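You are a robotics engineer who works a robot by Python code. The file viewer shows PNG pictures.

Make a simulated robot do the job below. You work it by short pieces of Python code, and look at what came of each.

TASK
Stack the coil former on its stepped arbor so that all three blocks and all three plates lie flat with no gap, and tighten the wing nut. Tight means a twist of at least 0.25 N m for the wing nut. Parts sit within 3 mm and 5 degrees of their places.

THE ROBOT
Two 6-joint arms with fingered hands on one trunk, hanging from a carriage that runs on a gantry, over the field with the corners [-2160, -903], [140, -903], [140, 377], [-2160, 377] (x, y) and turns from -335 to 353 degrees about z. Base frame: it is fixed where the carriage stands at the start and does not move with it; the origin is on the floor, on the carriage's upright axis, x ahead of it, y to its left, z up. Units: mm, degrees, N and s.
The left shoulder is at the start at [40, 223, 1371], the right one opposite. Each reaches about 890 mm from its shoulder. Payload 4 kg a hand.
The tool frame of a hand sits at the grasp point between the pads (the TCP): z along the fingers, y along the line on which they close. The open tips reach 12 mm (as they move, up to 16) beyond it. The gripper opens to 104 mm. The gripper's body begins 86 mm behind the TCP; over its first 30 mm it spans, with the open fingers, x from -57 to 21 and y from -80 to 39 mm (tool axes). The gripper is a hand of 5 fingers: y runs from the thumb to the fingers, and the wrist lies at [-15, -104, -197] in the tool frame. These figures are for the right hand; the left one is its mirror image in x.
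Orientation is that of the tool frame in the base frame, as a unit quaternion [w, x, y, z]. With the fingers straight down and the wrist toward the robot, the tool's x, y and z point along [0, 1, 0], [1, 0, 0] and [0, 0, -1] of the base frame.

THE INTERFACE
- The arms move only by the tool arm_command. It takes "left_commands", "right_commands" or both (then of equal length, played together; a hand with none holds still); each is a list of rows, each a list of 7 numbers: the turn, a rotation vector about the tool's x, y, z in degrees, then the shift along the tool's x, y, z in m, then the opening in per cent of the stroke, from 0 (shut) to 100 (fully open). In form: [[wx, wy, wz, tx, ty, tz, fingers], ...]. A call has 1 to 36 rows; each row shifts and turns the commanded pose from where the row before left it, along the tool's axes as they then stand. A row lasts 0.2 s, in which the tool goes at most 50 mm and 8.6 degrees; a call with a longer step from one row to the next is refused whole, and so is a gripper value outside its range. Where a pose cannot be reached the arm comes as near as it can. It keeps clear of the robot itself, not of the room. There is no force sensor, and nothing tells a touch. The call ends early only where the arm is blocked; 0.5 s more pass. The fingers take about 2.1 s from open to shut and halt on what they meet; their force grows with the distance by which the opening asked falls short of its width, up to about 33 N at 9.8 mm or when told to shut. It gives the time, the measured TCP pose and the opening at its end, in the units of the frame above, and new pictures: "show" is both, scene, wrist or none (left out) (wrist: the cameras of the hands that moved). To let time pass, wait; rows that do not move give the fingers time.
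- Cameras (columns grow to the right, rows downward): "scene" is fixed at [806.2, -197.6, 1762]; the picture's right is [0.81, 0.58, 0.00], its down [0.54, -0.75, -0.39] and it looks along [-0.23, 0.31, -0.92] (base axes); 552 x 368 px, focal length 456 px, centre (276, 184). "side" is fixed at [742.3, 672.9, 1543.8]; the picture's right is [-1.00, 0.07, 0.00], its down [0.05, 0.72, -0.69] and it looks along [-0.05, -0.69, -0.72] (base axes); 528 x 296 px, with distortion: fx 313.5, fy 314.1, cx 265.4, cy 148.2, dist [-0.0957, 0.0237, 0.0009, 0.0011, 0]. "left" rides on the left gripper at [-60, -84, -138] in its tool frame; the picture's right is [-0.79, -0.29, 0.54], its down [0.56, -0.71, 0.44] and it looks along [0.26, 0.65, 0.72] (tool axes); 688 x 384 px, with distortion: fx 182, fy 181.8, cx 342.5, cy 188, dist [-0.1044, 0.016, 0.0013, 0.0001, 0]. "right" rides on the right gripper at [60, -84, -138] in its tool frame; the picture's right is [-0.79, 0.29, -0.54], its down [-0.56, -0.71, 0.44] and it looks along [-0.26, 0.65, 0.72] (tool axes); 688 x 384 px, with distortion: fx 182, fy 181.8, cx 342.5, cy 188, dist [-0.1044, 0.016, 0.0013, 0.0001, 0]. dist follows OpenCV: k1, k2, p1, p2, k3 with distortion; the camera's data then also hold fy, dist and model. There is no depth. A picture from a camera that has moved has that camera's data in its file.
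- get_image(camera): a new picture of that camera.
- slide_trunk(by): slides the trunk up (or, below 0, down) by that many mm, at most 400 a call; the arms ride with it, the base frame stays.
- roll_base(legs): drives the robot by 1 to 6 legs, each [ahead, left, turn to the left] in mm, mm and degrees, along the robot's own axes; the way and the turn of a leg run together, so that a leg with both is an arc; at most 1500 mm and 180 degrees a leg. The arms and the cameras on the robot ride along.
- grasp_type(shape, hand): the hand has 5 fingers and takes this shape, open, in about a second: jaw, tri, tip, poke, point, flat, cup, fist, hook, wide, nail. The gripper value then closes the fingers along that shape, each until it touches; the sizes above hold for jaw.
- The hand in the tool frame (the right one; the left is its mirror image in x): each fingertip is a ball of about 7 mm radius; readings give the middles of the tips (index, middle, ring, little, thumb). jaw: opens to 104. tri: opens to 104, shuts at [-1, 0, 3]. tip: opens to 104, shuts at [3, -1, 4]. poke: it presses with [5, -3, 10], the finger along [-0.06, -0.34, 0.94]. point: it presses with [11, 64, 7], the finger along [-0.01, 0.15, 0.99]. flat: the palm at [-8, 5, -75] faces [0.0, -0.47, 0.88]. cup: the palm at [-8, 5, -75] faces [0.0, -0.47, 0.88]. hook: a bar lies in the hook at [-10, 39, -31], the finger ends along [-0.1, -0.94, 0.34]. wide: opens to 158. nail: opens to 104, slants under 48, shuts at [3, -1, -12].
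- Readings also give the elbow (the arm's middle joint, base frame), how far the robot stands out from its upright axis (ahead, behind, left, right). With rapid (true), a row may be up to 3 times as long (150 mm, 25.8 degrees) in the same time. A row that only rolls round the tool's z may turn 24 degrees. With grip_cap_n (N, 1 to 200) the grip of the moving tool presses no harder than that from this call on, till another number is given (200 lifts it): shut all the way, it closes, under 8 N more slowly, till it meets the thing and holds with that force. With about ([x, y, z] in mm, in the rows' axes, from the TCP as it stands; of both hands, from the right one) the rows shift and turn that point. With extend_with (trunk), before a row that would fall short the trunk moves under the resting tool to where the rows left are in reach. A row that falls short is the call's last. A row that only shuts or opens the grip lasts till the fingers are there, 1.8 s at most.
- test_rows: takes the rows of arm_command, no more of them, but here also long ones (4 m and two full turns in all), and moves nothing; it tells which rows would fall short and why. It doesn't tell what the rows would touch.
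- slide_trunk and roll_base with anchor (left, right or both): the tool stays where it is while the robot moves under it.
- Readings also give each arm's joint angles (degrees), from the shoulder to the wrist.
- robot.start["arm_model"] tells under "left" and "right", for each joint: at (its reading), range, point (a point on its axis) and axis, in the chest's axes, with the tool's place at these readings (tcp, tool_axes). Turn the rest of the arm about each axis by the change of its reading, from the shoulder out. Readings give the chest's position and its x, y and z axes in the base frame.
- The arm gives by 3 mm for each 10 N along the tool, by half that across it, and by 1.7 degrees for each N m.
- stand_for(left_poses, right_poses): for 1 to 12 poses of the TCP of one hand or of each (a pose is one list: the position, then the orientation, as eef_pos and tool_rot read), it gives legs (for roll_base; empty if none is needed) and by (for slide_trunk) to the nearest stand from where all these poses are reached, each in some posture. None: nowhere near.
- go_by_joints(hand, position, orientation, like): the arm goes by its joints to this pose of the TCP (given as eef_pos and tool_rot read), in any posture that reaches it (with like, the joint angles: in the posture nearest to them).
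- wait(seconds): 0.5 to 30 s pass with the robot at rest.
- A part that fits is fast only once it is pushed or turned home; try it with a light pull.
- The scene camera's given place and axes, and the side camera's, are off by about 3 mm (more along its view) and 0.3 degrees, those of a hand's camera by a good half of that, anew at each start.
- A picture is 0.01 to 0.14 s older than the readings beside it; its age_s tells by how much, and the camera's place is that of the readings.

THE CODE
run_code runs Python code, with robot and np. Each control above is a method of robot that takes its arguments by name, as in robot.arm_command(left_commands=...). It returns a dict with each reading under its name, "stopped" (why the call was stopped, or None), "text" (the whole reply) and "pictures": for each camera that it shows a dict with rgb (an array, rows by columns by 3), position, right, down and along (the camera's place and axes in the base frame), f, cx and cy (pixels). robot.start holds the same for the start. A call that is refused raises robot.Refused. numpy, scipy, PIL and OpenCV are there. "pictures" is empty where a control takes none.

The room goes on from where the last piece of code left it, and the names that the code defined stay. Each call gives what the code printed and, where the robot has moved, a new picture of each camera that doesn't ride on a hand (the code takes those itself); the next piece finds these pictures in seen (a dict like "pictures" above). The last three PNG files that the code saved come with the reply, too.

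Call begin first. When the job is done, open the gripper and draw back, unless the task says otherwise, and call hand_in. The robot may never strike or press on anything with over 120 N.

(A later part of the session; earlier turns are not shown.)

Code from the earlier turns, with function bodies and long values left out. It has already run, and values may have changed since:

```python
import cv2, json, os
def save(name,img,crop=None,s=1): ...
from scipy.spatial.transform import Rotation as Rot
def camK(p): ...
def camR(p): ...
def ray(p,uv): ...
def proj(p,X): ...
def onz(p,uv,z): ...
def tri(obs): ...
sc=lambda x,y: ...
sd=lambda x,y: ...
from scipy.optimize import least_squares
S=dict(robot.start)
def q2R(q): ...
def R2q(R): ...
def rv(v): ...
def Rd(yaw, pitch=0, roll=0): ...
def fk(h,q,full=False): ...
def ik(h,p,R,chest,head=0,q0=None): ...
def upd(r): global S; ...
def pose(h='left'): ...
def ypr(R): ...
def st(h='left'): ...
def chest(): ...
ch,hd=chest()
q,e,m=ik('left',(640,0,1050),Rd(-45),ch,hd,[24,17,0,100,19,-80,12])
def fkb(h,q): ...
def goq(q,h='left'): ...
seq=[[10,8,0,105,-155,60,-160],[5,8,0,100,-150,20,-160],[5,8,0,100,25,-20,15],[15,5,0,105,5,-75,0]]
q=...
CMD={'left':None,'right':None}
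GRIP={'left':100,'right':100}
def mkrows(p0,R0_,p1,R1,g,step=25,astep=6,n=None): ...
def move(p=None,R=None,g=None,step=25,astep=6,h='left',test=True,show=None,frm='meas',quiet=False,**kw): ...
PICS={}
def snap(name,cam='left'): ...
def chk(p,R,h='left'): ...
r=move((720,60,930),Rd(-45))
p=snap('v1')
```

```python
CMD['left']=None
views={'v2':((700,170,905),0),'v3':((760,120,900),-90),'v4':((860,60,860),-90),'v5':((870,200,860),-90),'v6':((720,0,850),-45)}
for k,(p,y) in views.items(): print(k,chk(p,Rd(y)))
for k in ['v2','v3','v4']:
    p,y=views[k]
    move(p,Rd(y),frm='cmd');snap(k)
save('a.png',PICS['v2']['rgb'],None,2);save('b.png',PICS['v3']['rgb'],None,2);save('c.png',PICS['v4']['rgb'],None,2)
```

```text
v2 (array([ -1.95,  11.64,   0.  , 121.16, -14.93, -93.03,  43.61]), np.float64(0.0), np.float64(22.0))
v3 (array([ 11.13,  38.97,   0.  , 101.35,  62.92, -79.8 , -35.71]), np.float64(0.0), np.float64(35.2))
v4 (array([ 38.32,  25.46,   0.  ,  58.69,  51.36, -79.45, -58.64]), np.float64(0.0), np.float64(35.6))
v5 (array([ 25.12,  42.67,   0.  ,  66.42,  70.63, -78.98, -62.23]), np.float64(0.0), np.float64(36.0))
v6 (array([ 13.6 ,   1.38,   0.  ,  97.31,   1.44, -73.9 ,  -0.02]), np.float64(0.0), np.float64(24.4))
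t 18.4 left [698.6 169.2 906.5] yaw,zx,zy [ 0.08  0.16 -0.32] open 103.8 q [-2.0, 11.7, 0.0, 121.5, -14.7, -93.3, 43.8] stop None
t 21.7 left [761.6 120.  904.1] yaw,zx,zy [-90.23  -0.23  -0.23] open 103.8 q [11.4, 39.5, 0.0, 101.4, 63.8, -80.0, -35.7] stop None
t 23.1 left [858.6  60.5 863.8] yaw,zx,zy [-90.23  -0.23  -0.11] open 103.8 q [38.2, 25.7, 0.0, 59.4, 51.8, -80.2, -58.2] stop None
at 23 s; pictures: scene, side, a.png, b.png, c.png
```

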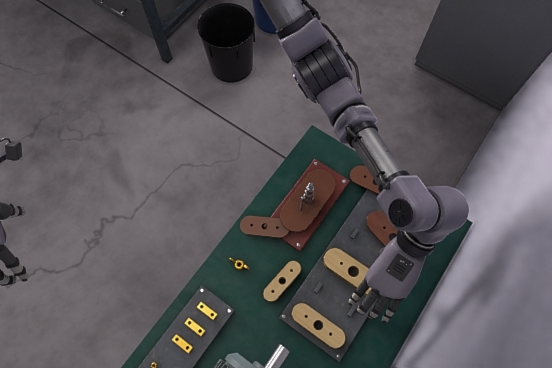

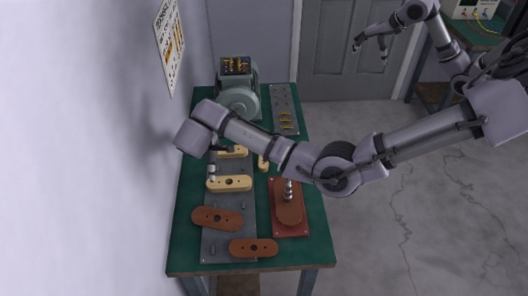

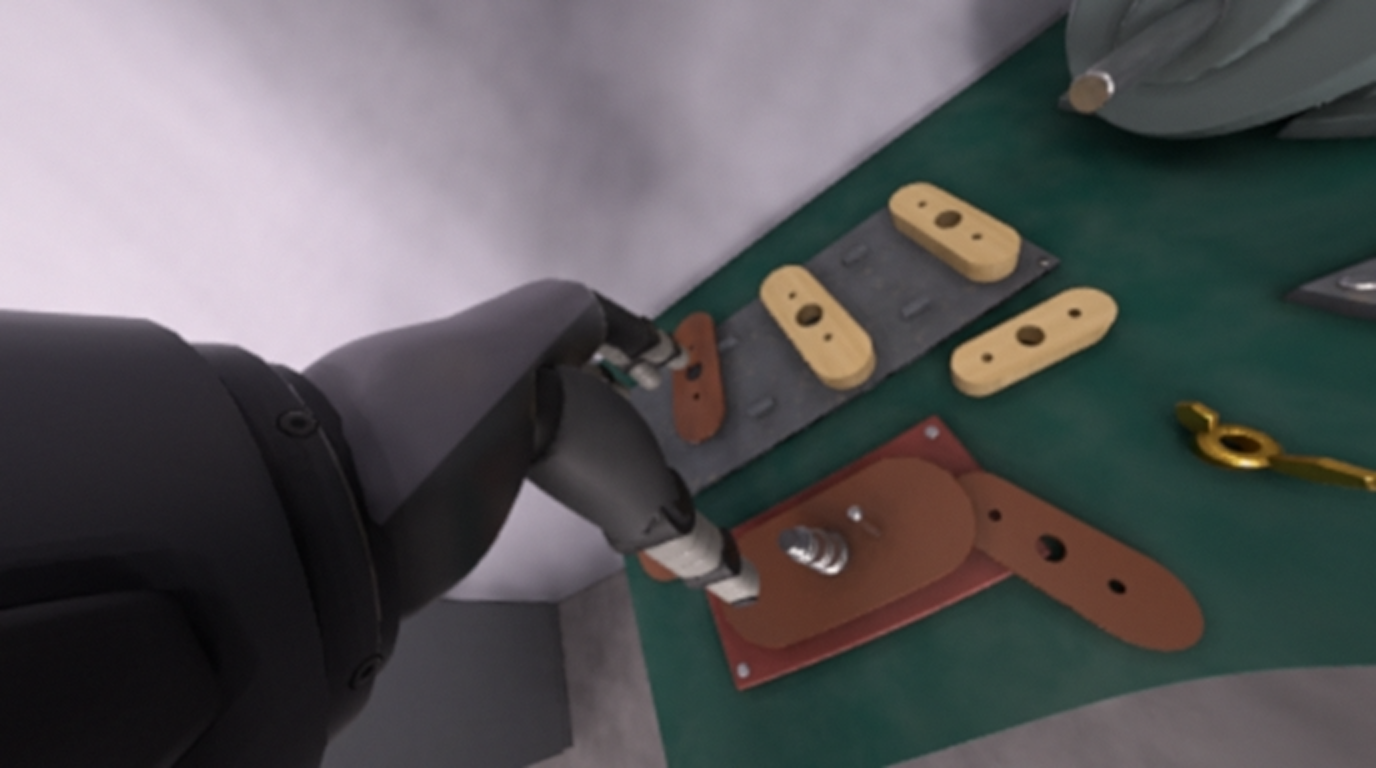

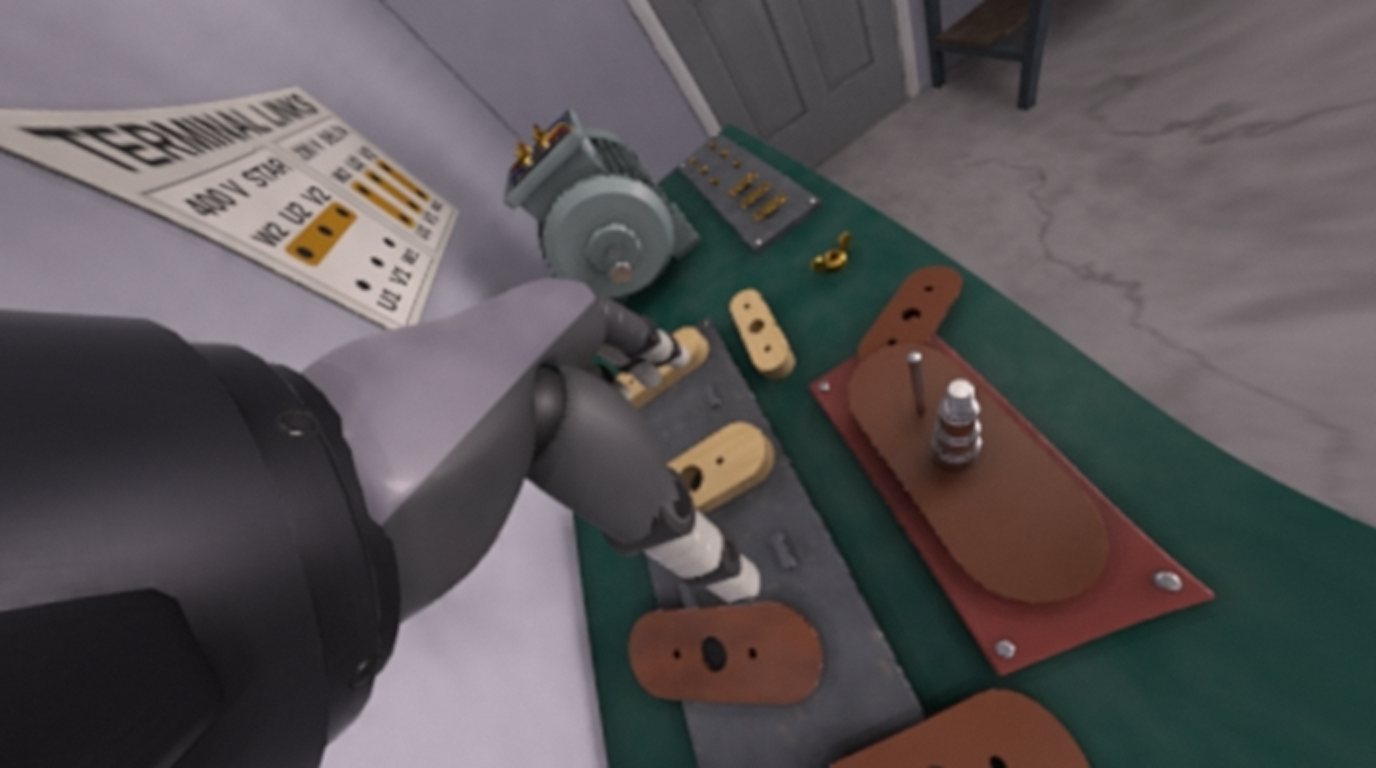

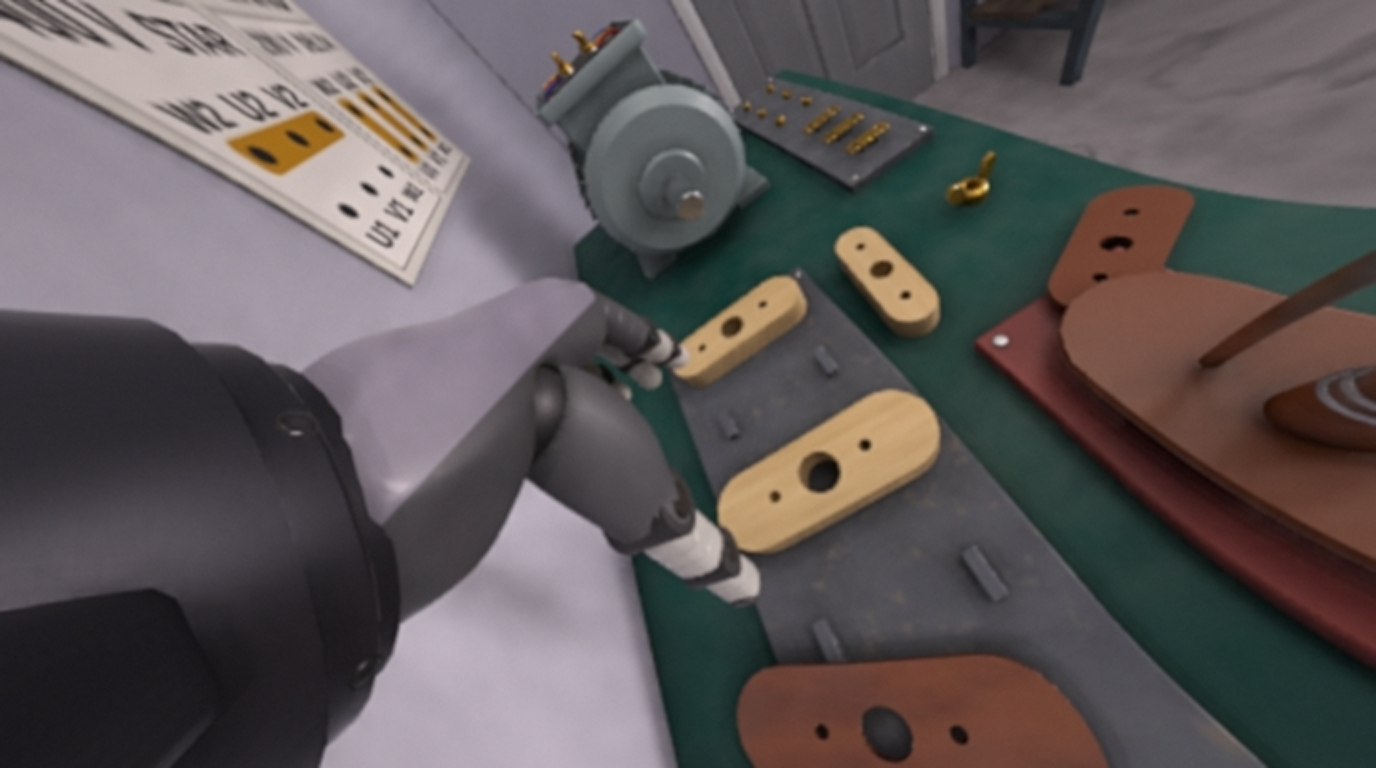

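```python
print(S['left_elbow'])
CAML=np.array([-60,-84,-138.])
def info(p,R,h='left'):
    q,e,m=chk(p,R,h);ch,hd=chest();Rc=rv([0,0,hd]);pts=fk(h,q,True)[2]@Rc.T+ch
    print('q',q,e,m,'elbow',pts[3],'wrist',pts[5],'cam',np.array(p)+R@(CAML*([1,1,1] if h=='left' else [-1,1,1])))
p,R=np.array([790,70,860.]),Rd(-100,-35);info(p,R)
move(p,R,frm='cmd');snap('v5')
def rect(p,X,half=70,px=6,up=(0,0,1),interp=cv2.INTER_CUBIC):
    # virtual pinhole view centred on X, 'px' pixels per mm at X
    X=np.array(X,float);d=X-p['position'];D=np.linalg.norm(d);a=d/D
    r=np.cross(a,up);r/=np.linalg.norm(r);dn=np.cross(a,r)
    n=int(2*half*px);u=(np.arange(n)-(n-1)/2)/px
    U,V=np.meshgrid(u,u);W=X+U[...,None]*r+V[...,None]*dn
    uv=fproj(p,W.reshape(-1,3)).reshape(n,n,2).astype(np.float32)
    img=cv2.remap(p['rgb'],uv[...,0],uv[...,1],interp)
    return img,dict(position=p['position'],right=r,down=dn,along=a,f=D*px,cx=(n-1)/2,cy=(n-1)/2,rgb=img)
def fproj(p,X):
    K,d=camK(p);Xc=(X-p['position'])@camR(p);x=Xc[:,0]/Xc[:,2];y=Xc[:,1]/Xc[:,2];r2=x*x+y*y
    k=1+d[0]*r2+d[1]*r2*r2+d[4]*r2**3
    xd=x*k+2*d[2]*x*y+d[3]*(r2+2*x*x);yd=y*k+d[2]*(r2+2*y*y)+2*d[3]*x*y
    return np.c_[K[0,0]*xd+K[0,2],K[1,1]*yd+K[1,2]]
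save('a.png',PICS['v5']['rgb'],None,2)
save('b.png',rect(PICS['v5'],(645,140,820),70,7)[0])
```

```text
[572.7, 274.6, 1067.9]
q [ 20.97  37.2    0.    63.94 105.45 -71.5  -84.09] 0.0 43.5 elbow [ 552.31  381.71 1047.52] wrist [839.35 263.06 961.64] cam [756.6  226.13 924.86]
t 25.0 left [788.6  69.  861.9] yaw,zx,zy [-99.65  -5.86 -34.66] open 103.8 q [20.1, 37.6, 0.0, 65.2, 106.2, -70.9, -83.3] stop None
at 25 s; pictures: scene, side, a.png, b.png
```

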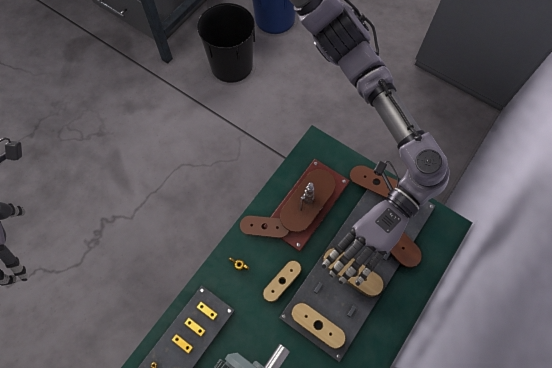

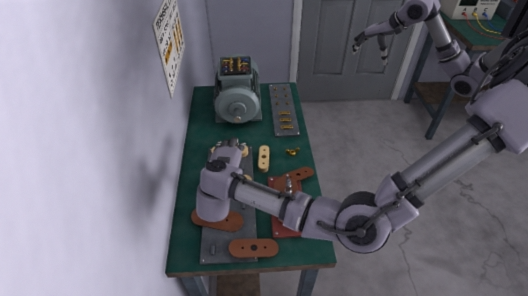

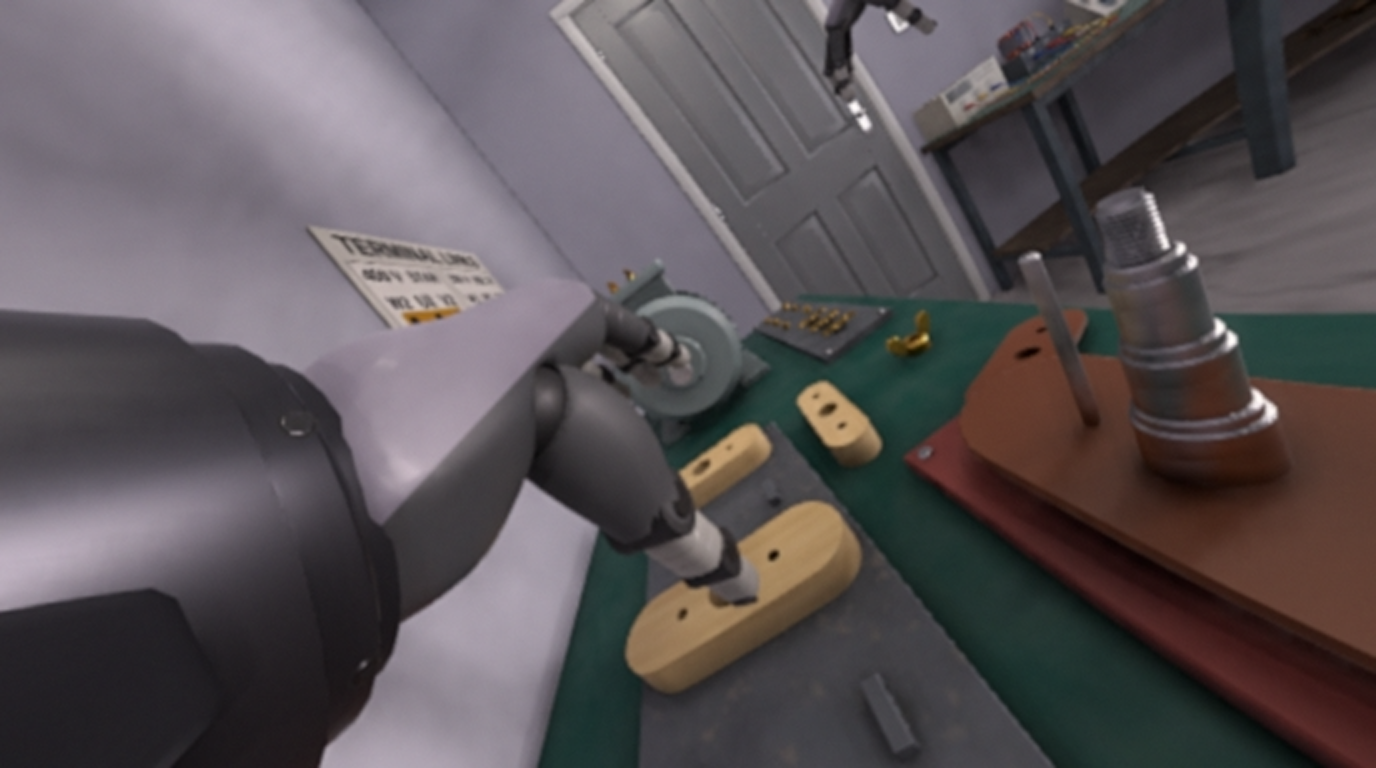

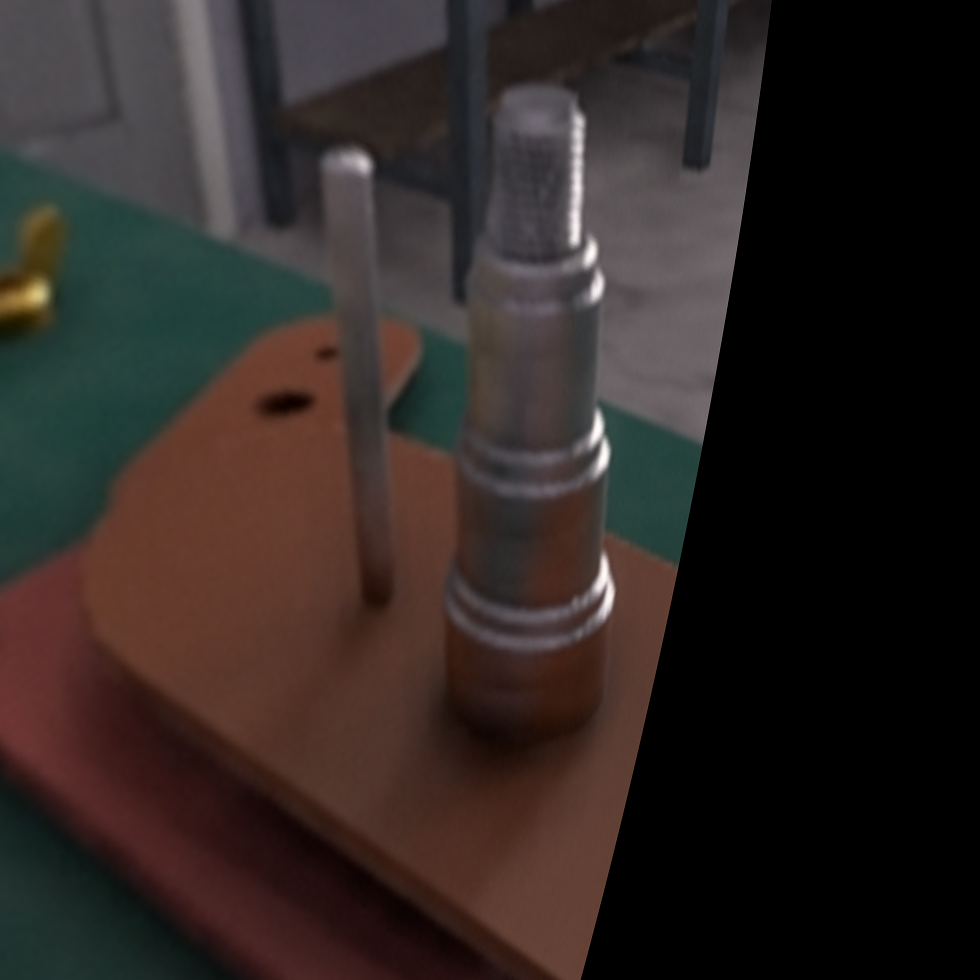

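```python
move((800,90,910),Rd(-90),frm='cmd')
for k,(p,R) in {'v6':((860,215,860),Rd(-90)),'v7':((770,200,910),Rd(-60)),'v8':((640,200,905),Rd(15))}.items():
    if k=='v7': move((860,215,910),Rd(-90),frm='cmd',quiet=True)
    info(p,R);move(p,R,frm='cmd');snap(k)
save('a.png',PICS['v6']['rgb'],None,2);save('b.png',PICS['v7']['rgb'],None,2);save('c.png',PICS['v8']['rgb'],None,2)
```

```text
t 27.6 left [799.1  88.2 912. ] yaw,zx,zy [-89.66  -0.23  -0.12] open 103.8 q [22.8, 32.7, 0.0, 89.9, 58.3, -85.2, -40.7] stop None
q [ 20.43  45.57   0.    70.73  74.21 -77.39 -60.69] 0.0 37.6 elbow [ 568.92  417.97 1077.45] wrist [ 875.07  319.44 1057.24] cam [800. 299. 998.]
t 29.1 left [859.1 216.7 861.5] yaw,zx,zy [-89.88  -0.46  -0.34] open 103.8 q [19.8, 46.1, 0.0, 71.6, 75.2, -77.2, -59.9] stop None
q [-12.89  60.87   0.   113.8   54.25 -52.46   6.87] 0.0 30.2 elbow [ 522.18  541.88 1122.54] wrist [ 730.8   297.91 1107.27] cam [ 676.04  242.75 1048.  ]
t 31.4 left [768.4 199.1 913. ] yaw,zx,zy [-59.98   0.03  -0.11] open 103.8 q [-13.5, 61.9, 0.0, 114.3, 54.4, -51.7, 7.8] stop None
q [ -7.89   1.54   0.   127.38 -30.31 -97.92  50.16] 0.0 16.6 elbow [310.28 341.63 947.75] wrist [ 535.28  187.42 1102.27] cam [ 574.39  120.3  1043.  ]
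t 34.6 left [638.  199.2 909.7] yaw,zx,zy [15.2  -0.21 -0.27] open 103.8 q [-7.5, 1.3, 0.0, 127.9, -30.3, -98.8, 49.8] stop None
at 35 s; pictures: scene, side, a.png, b.png, c.png
```

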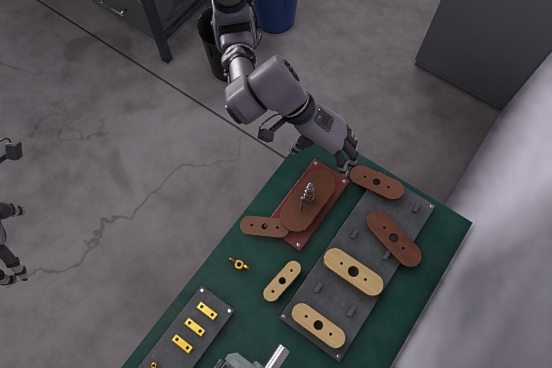

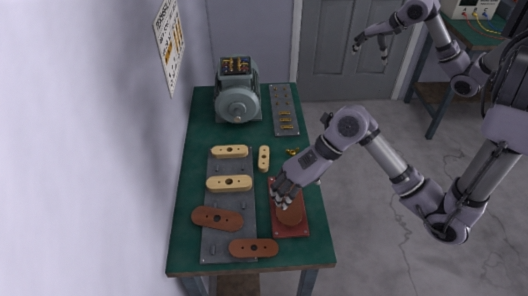

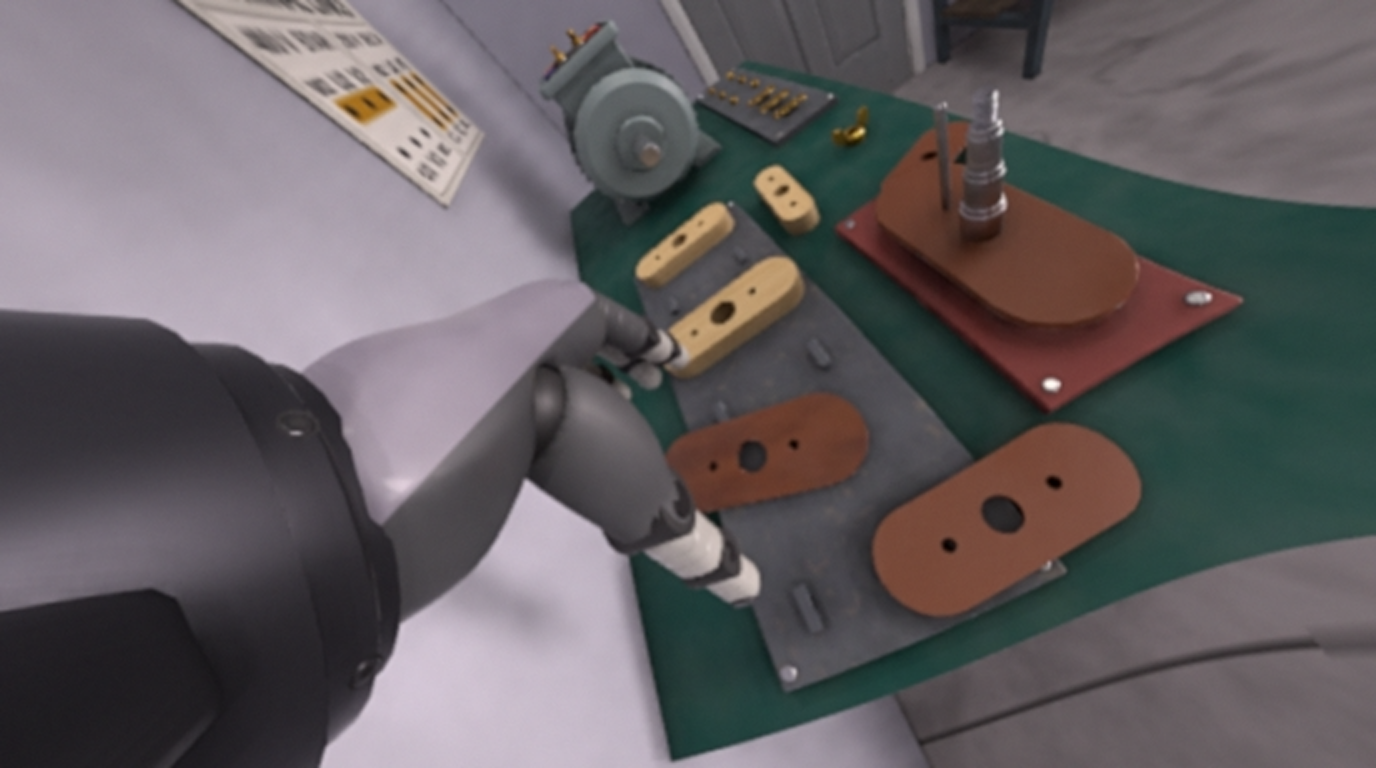

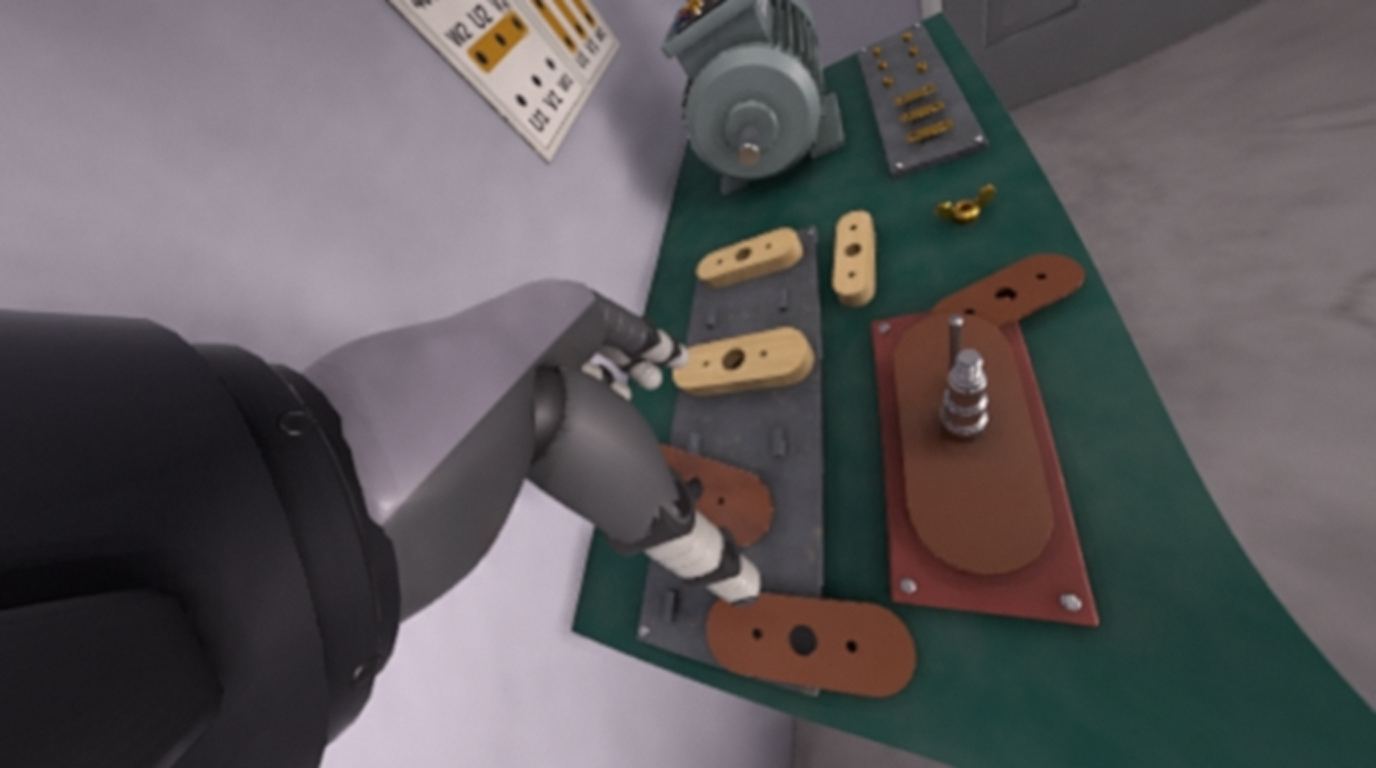

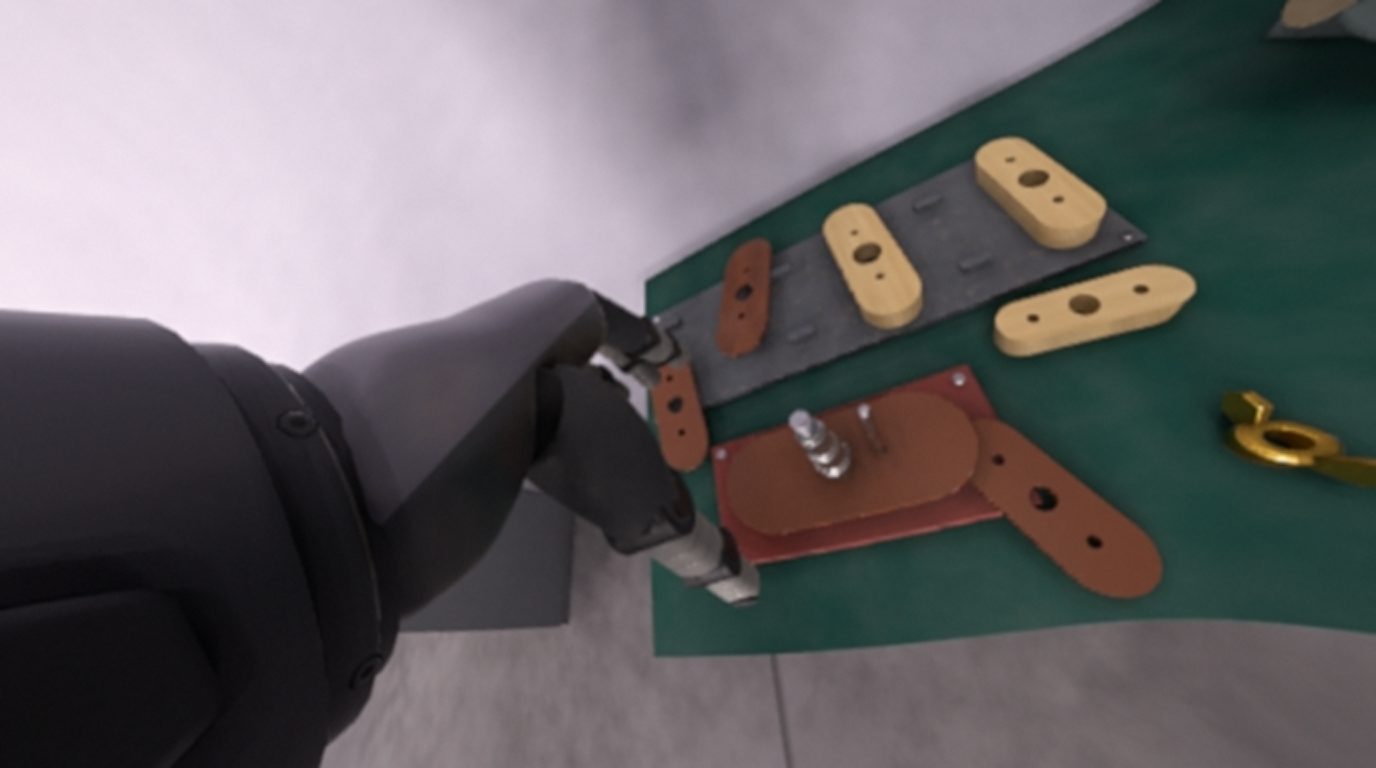

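```python
OBS={
'v1':{'Bmid_a':(756,355),'Bmid_b':(707,351),'Bsm_a':(850,370),'Bsm_b':(825,435),'Bbig_a':(709,493),'Psm_a':(1025,535),'Psm_b':(923,550),'Pbig_a':(634,622),'Pbig_b':(602,574),'scr3':(835,518)},
'v2':{'Bmid_a':(977,236),'Bmid_b':(921,204),'Bsm_a':(1074,313),'Bsm_b':(987,357),'Bbig_a':(828,337),'Bbig_b':(792,295),'Psm_a':(1117,586),'Psm_b':(994,515),'Pbig_a':(696,397),'scr3':(932,433),'scr1':(743,671)},
'v3':{'Bsm_a':(746,306),'Bsm_b':(767,348),'Bbig_a':(719,460),'Psm_a':(928,288),'Pbig_a':(752,653),'Pbig_b':(676,654),'scr3':(824,386),'scr1':(1167,581),'scr2':(1006,650)},
'v4':{'Bmid_a':(762,304),'Bmid_b':(702,347),'Bsm_a':(860,246),'Bsm_b':(905,295),'Bbig_a':(865,444),'Bbig_b':(775,496),'Psm_a':(1131,212),'Pbig_a':(959,735),'Pbig_b':(822,732),'scr3':(1000,341)},
'v5':{'Bsm_a':(816,396),'Bsm_b':(842,425),'Bbig_a':(773,555),'Bbig_b':(682,614),'Psm_a':(1042,329),'Bmid_a':(729,448)},
'v6':{'Bsm_a':(773,179),'Bsm_b':(793,203),'Bbig_a':(752,291),'Bbig_b':(694,332),'Pbig_a':(794,444),'Pbig_b':(713,466),'Pmid_a':(1054,482),'Pmid_b':(949,545),'scr1':(1198,298),'scr2':(1051,385)},
'v7':{'Bmid_a':(768,246),'Bmid_b':(719,261),'Bsm_a':(854,227),'Bsm_b':(851,274),'Bbig_a':(763,353),'Bbig_b':(706,363),'Psm_a':(1041,276),'Pbig_a':(721,500),'Pmid_a':(852,646),'Pmid_b':(757,634),'scr1':(1071,602),'scr2':(908,586),'scr3':(884,327)},
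'v8':{'Bmid_a':(1058,199),'Bmid_b':(1010,160),'Bsm_a':(1141,289),'Bsm_b':(1033,318),'Bbig_a':(879,276),'Bbig_b':(854,232),'Psm_a':(1094,542),'Psm_b':(998,460),'Pbig_a':(741,316),'Pmid_a':(682,432),'Pmid_b':(669,378),'scr3':(959,379),'scr2':(721,454)}}
def blob(p,uv,rad=4.5,ch=0):
    img=p['rgb'][...,ch].astype(np.float32);c=np.array(uv,float);s=6
    for it in range(3):
        u=np.arange(-rad*s,rad*s+1)/s;U,V=np.meshgrid(u,u)
        pt=cv2.remap(img,(U+c[0]).astype(np.float32),(V+c[1]).astype(np.float32),cv2.INTER_CUBIC)
        rr=np.hypot(U,V);bg=np.median(pt[(rr>rad-1)&(rr<=rad)]);mn=pt[rr<2].min()
        w=np.clip(bg-pt-0.3*(bg-mn),0,0.4*(bg-mn))*(rr<=rad)
        c=c+[(w*U).sum()/w.sum(),(w*V).sum()/w.sum()]
    return c
ob=[]
for v,d in OBS.items():
    for k,uv in d.items():
        u=(np.array(uv)+.5)/2-.5
        if not k.startswith('scr'):
            u2=blob(PICS[v],u,5.5 if v in('v4','v6','v2') else 4.5)
            if np.linalg.norm(u2-u)>1: print('far',v,k,u2-u)
            else: u=u2
        ob.append((v,k,u))
names=sorted({o[1] for o in ob});vs=list(OBS)
X0={k:tri([(PICS[v],u) for v,kk,u in ob if kk==k])[0] for k in names}
def corr(p,c,dv=None):
    # c: mount correction (rotvec deg in cam frame, shift in cam frame)
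    q=dict(p);R=camR(p);pos=p['position']+R@c[3:6];R=R@rv(c[:3])
    if dv is not None:
        t=p['tcp'][0];Q=rv(dv[:3]);pos=t+Q@(pos-t)+dv[3:];R=Q@R
    q['position']=pos;q['right'],q['down'],q['along']=R.T;return q
def resid(x):
    c=x[:6];D=x[6:6+6*len(vs)].reshape(-1,6);X=x[6+6*len(vs):].reshape(-1,3)
    r=[]
    for i,v in enumerate(vs):
        q=corr(PICS[v],c,D[i]);oo=[o for o in ob if o[0]==v]
        e=fproj(q,np.array([X[names.index(o[1])] for o in oo]))-np.array([o[2] for o in oo])
        r.append((e/np.array([[.4 if o[1][0]=='s' else .2] for o in oo])).ravel())
    return np.r_[np.concatenate(r),c[:3]/.3,c[3:]/2.5,(D[:,:3]/.1).ravel(),(D[:,3:]/.4).ravel()]
x0=np.r_[np.zeros(6+6*len(vs)),np.concatenate([X0[k] for k in names])]
sol=least_squares(resid,x0,loss='soft_l1')
x=sol.x;CAL={'left':x[:6].copy()};print('mount',x[:6]);print(x[6:6+6*len(vs)].reshape(-1,6))
DV={v:x[6+6*i:12+6*i] for i,v in enumerate(vs)}
XP={k:x[6+6*len(vs):].reshape(-1,3)[i] for i,k in enumerate(names)}
for k in names: print(k,XP[k],X0[k])
print('rms',np.sqrt(np.mean(sol.fun[:2*len(ob)]**2)))
for k in ['Bbig','Bmid','Bsm','Pbig','Pmid','Psm']:
    d=XP[k+'_b']-XP[k+'_a'];print(k,(XP[k+'_b']+XP[k+'_a'])/2,np.linalg.norm(d),np.degrees(np.arctan2(d[1],d[0])),np.degrees(np.arcsin(d[2]/np.linalg.norm(d))))
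```

```text
far v5 Psm_a [ 3.7  -0.48]
far v5 Bmid_a [-1.47 -2.33]
far v6 Bsm_a [3.33 4.85]
far v8 Pmid_b [-1.39 -0.18]
mount [-0.25  0.1   0.05  1.67  0.58 -0.56]
[[ 0.06 -0.    0.09 -0.01  0.04  0.  ]
 [ 0.01  0.03  0.05  0.1  -0.88 -0.81]
 [ 0.05  0.07  0.01 -0.15  0.65  0.13]
 [-0.02  0.03 -0.02 -0.39 -0.19 -1.88]
 [-0.03 -0.2   0.01  0.74  0.01  0.41]
 [-0.24 -0.01  0.01  0.66 -0.3   0.97]
 [ 0.05  0.08 -0.13 -0.46  0.17 -0.29]
 [-0.02 -0.04  0.01 -0.06  0.29  0.24]]
Bbig_a [789.81  74.2  787.19] [790.48  74.02 790.82]
Bbig_b [849.31  74.57 787.75] [849.33  75.19 791.86]
Bmid_a [790.37 -61.72 786.51] [791.16 -60.73 790.63]
Bmid_b [850.15 -61.32 786.98] [851.03 -60.78 791.18]
Bsm_a [703.9  -59.56 778.28] [705.04 -58.18 782.35]
Bsm_b [710.32   0.1  778.62] [711.63   0.67 782.54]
Pbig_a [824.19 202.   775.66] [824.83 200.61 779.48]
Pbig_b [881.62 185.52 775.72] [882.79 183.14 777.05]
Pmid_a [723.33 287.11 770.05] [724.78 285.56 774.25]
Pmid_b [781.97 290.11 781.35] [782.53 288.45 785.94]
Psm_a [576.08  34.31 766.88] [579.05  35.08 771.93]
Psm_b [629.02  61.46 777.8 ] [632.3   60.65 768.91]
scr1 [609.35 248.04 769.44] [612.44 246.37 774.08]
scr2 [689.59 248.33 770.46] [691.31 246.49 773.84]
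scr3 [689.71  57.92 769.43] [691.35  58.2  774.62]
rms 0.6702401208627529
Bbig [819.56  74.38 787.47] 59.49865328190451 0.35848785718939774 0.5337088588525724
Bmid [820.26 -61.52 786.75] 59.78899407720933 0.382092628868594 0.44663762525038553
Bsm [707.11 -29.73 778.45] 60.006263356488795 83.86605084255098 0.3291756297845167
Pbig [852.9  193.76 775.69] 59.744151582240846 -16.01076990583146 0.061235103586535486
Pmid [752.65 288.61 775.7 ] 59.79823848758427 2.929494383249398 10.897459223306468
Psm [602.55  47.89 772.34] 60.48873925237167 27.150959891529745 10.402828841306484
at 35 s; pictures: none, as the robot has not moved
```

```python
for v in vs:
    p=PICS[v];t,R=p['tcp'];print(v,R.T@(p['position']-t),R.T@p['along'],p['age_s'])
r=robot.get_image(camera='left');print(r.keys());print(r['text'])
def C(v,usedv=True):
    p=PICS[v];return corr(p,CAL[p.get('cam','left')],DV.get(v) if usedv else None)
def ortho(p,c,ex,ey,hx=90,hy=45,px=5,grid=10):
    c=np.array(c,float);ex=np.array(ex,float);ey=np.array(ey,float)
    u=(np.arange(int(2*hx*px))+.5)/px-hx;v=hy-(np.arange(int(2*hy*px))+.5)/px
    U,V=np.meshgrid(u,v);W=c+U[...,None]*ex+V[...,None]*ey
    uv=fproj(p,W.reshape(-1,3)).reshape(U.shape+(2,)).astype(np.float32)
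    img=cv2.remap(p['rgb'],uv[...,0],uv[...,1],cv2.INTER_CUBIC)
    if grid:
        o=img.copy()
        for g in np.arange(-(hx//grid)*grid,hx+1,grid): cv2.line(o,(int((g+hx)*px),0),(int((g+hx)*px),9999),(255,255,255) if g else (0,255,255),1)
        for g in np.arange(-(hy//grid)*grid,hy+1,grid): cv2.line(o,(0,int((hy-g)*px)),(9999,int((hy-g)*px)),(255,255,255) if g else (0,255,255),1)
        img=cv2.addWeighted(img,.75,o,.25,0)
    return img
def pframe(k):
    d=XP[k+'_b']-XP[k+'_a'];ex=d/np.linalg.norm(d);ey=np.cross([0,0,1],ex);ey/=np.linalg.norm(ey);return (XP[k+'_b']+XP[k+'_a'])/2,ex,ey
ims=[ortho(C(v),*pframe(k),px=4) for k,v in [('Bbig','v4'),('Bmid','v2'),('Bsm','v2'),('Pbig','v3'),('Pmid','v6'),('Psm','v2')]]
save('a.png',np.hstack([np.vstack(ims[:3]),np.vstack(ims[3:])]))
```

```text
v1 [ -59.78  -82.15 -138.48] [0.26 0.65 0.72] 0.051
v2 [ -58.87  -82.89 -138.6 ] [0.26 0.65 0.72] 0.044
v3 [ -61.08  -83.51 -136.69] [0.26 0.65 0.72] 0.025
v4 [ -59.99  -83.68 -139.63] [0.26 0.65 0.72] 0.031
v5 [ -62.63  -84.99 -138.97] [0.26 0.65 0.72] 0.057
v6 [ -63.23  -83.1  -137.1 ] [0.26 0.65 0.72] 0.041
v7 [ -59.88  -83.72 -137.63] [0.26 0.65 0.72] 0.035
v8 [ -61.41  -82.7  -136.38] [0.26 0.65 0.72] 0.032
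dict_keys(['stopped', 'text', 'taken', 'pictures'])
taken
at 35 s; pictures: a.png
```

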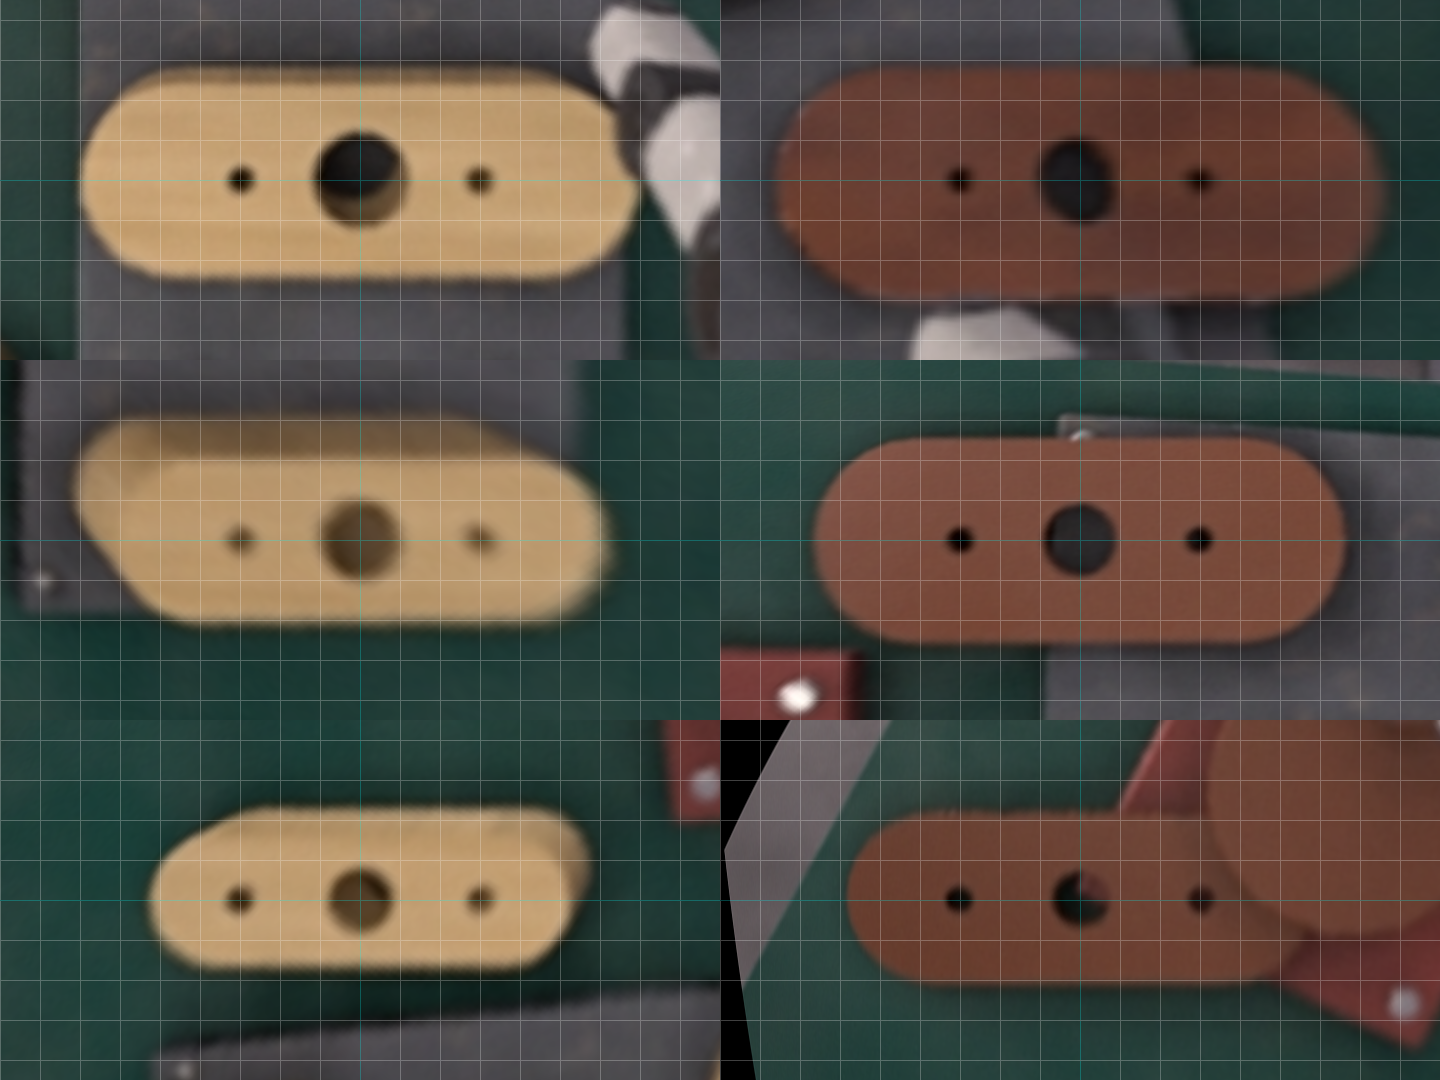

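```python
for i in range(3):
    r=upd(robot.wait(seconds=0.5));p=snap('t');t,R=p['tcp'];print(t,ypr(R),p['position'],R.T@(p['position']-t))
A0=np.array([649.6,153.1,0])
def vert(v,c=A0,px=7,hx=45,z0=770,z1=890,grid=10):
    p=C(v) if isinstance(v,str) else v;d=c-p['position'];d[2]=0;d/=np.linalg.norm(d);ex=np.cross(d,[0,0,1])
    return ortho(p,[c[0],c[1],(z0+z1)/2],ex,[0,0,1],hx,(z1-z0)/2,px,grid)
save('a.png',np.hstack([vert('v5'),vert('v6')]))
save('b.png',np.hstack([vert('v3',px=5),vert('v7',px=5),vert('v8',px=5)]))
```

```text
[637.6 199.  909.5] [15.11 -0.21 -0.27] [ 574.3  118.8 1046.5] [ -61.42  -82.67 -136.38]
[637.5 199.1 909.4] [15.11 -0.21 -0.27] [ 574.   119.7 1046.3] [ -60.59  -82.66 -136.29]
[637.5 199.  909.4] [15.11 -0.21 -0.27] [ 574.   119.7 1046.4] [ -60.5   -82.63 -136.39]
at 36 s; pictures: scene, side, a.png, b.png
```

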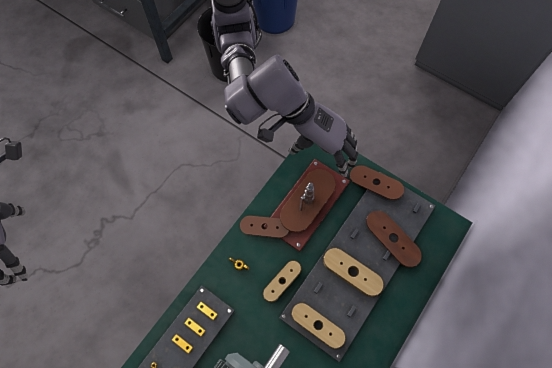

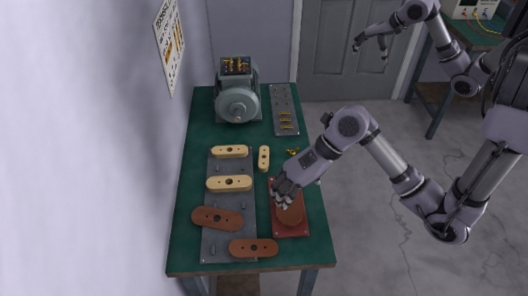

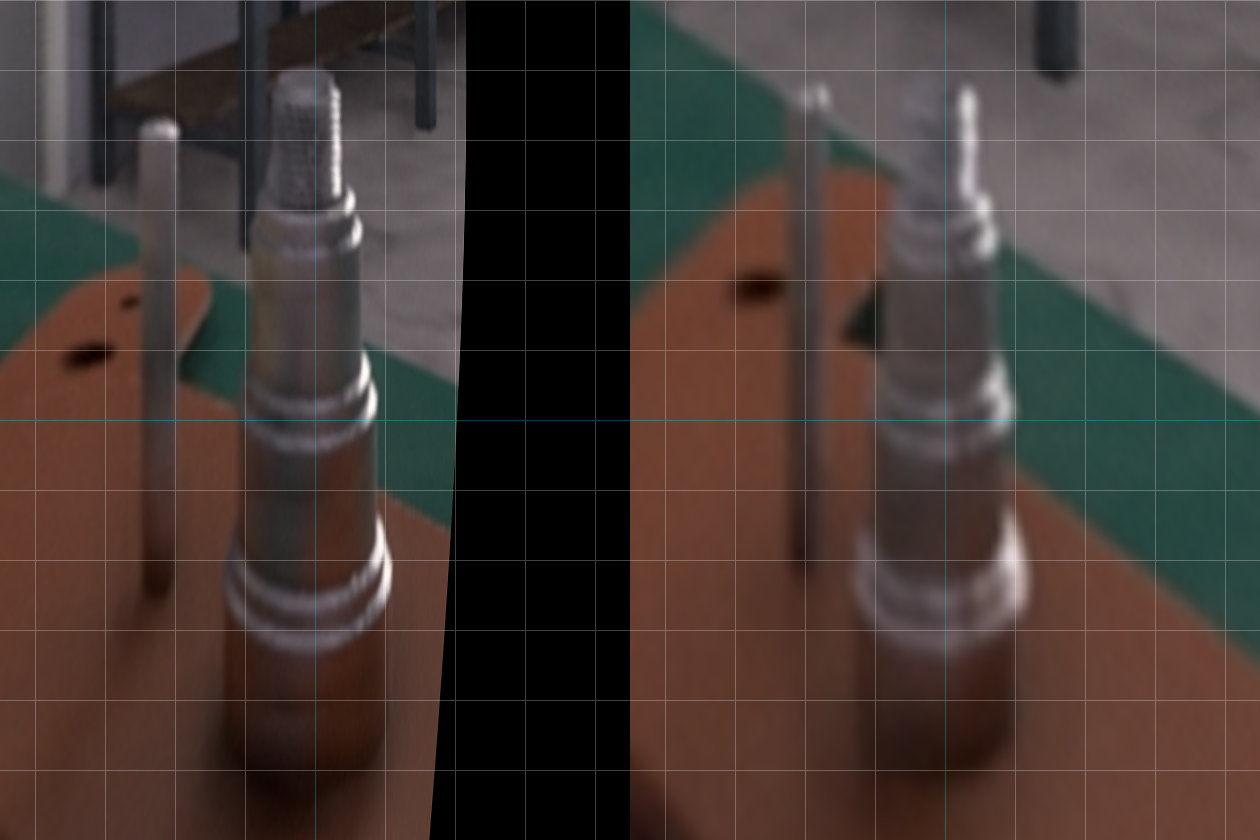

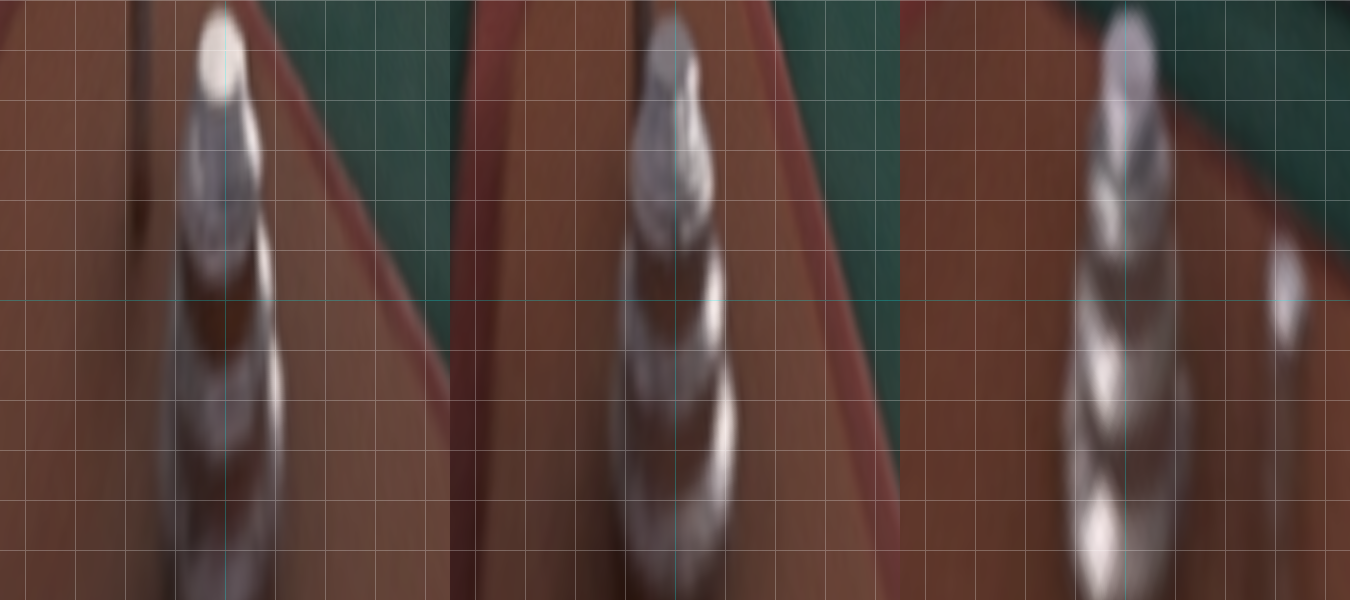

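```python
# nominal camera in tool frame from the mean of all views
offs=np.array([PICS[v]['tcp'][1].T@(PICS[v]['position']-PICS[v]['tcp'][0]) for v in vs]);print(offs.mean(0),offs.std(0))
RC=Rot.from_matrix([PICS[v]['tcp'][1].T@camR(PICS[v]) for v in vs]);RCm=RC.mean();print(np.degrees((RCm.inv()*RC).as_rotvec()))
NOM={'left':(CAML.copy(),RCm.as_matrix())}
def nomcam(p,w):
    # blend of TCP-derived (w) and reported (1-w) camera pose
    t,R=p['tcp'];o,Rc=NOM[p.get('cam','left')];q=dict(p)
    q['position']=w*(t+R@o)+(1-w)*p['position']
    Rm=Rot.from_matrix([R@Rc,camR(p)]).mean([w+1e-9,1-w+1e-9]).as_matrix();q['right'],q['down'],q['along']=Rm.T;return q
ob=[o for o in ob if (o[0],o[1]) not in [('v5','Psm_a'),('v5','Bmid_a'),('v6','Bsm_a'),('v8','Pmid_b')]]
parts=['Bbig','Bmid','Bsm','Pbig','Pmid','Psm']
for w in [0,.5,.75,1]:
    NC={v:nomcam(PICS[v],w) for v in vs}
    def resid(x):
        c=x[:6];D=x[6:6+6*len(vs)].reshape(-1,6);X=x[6+6*len(vs):].reshape(-1,3);r=[]
        for i,v in enumerate(vs):
            q=corr(NC[v],c,D[i]);oo=[o for o in ob if o[0]==v]
            e=fproj(q,np.array([X[names.index(o[1])] for o in oo]))-np.array([o[2] for o in oo])
            r.append((e/np.array([[.4 if o[1][0]=='s' else .15] for o in oo])).ravel())
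        dd=[(np.linalg.norm(X[names.index(k+'_a')]-X[names.index(k+'_b')])-60)/.2 for k in parts]
        return np.r_[np.concatenate(r),dd,c[:3]/.3,c[3:]/2.5,(D[:,:3]/.1).ravel(),(D[:,3:]/.6).ravel()]
    sol=least_squares(resid,x,loss='soft_l1');xx=sol.x
    D=xx[6:6+6*len(vs)].reshape(-1,6);print(w,sol.cost,xx[:6],np.sqrt((D**2).mean(0)))
    if w==.75: xb=xx.copy()
```

```text
[ -60.86  -83.34 -137.94] [1.41 0.8  1.09]
[[ 0.09  0.   -0.1 ]
 [-0.06  0.07  0.13]
 [ 0.01  0.01  0.08]
 [-0.07  0.08 -0.14]
 [-0.11 -0.03 -0.03]
 [-0.06  0.01 -0.02]
 [ 0.15 -0.07 -0.05]
 [ 0.04 -0.08  0.14]]
0 37.37576168321999 [-0.21  0.16  0.05  1.14  0.63 -0.94] [0.05 0.05 0.06 0.46 0.52 0.9 ]
0.5 32.22711887311585 [-0.1   0.19  0.16  0.52 -0.58 -1.54] [0.04 0.04 0.06 0.14 0.47 0.55]
0.75 32.88549045953962 [-0.04  0.22  0.22  0.18 -1.2  -1.79] [0.04 0.04 0.07 0.21 0.51 0.49]
1 35.892726556205815 [ 0.02  0.24  0.28 -0.19 -1.87 -2.09] [0.04 0.05 0.07 0.39 0.59 0.56]
at 36 s; pictures: none, as the robot has not moved
```

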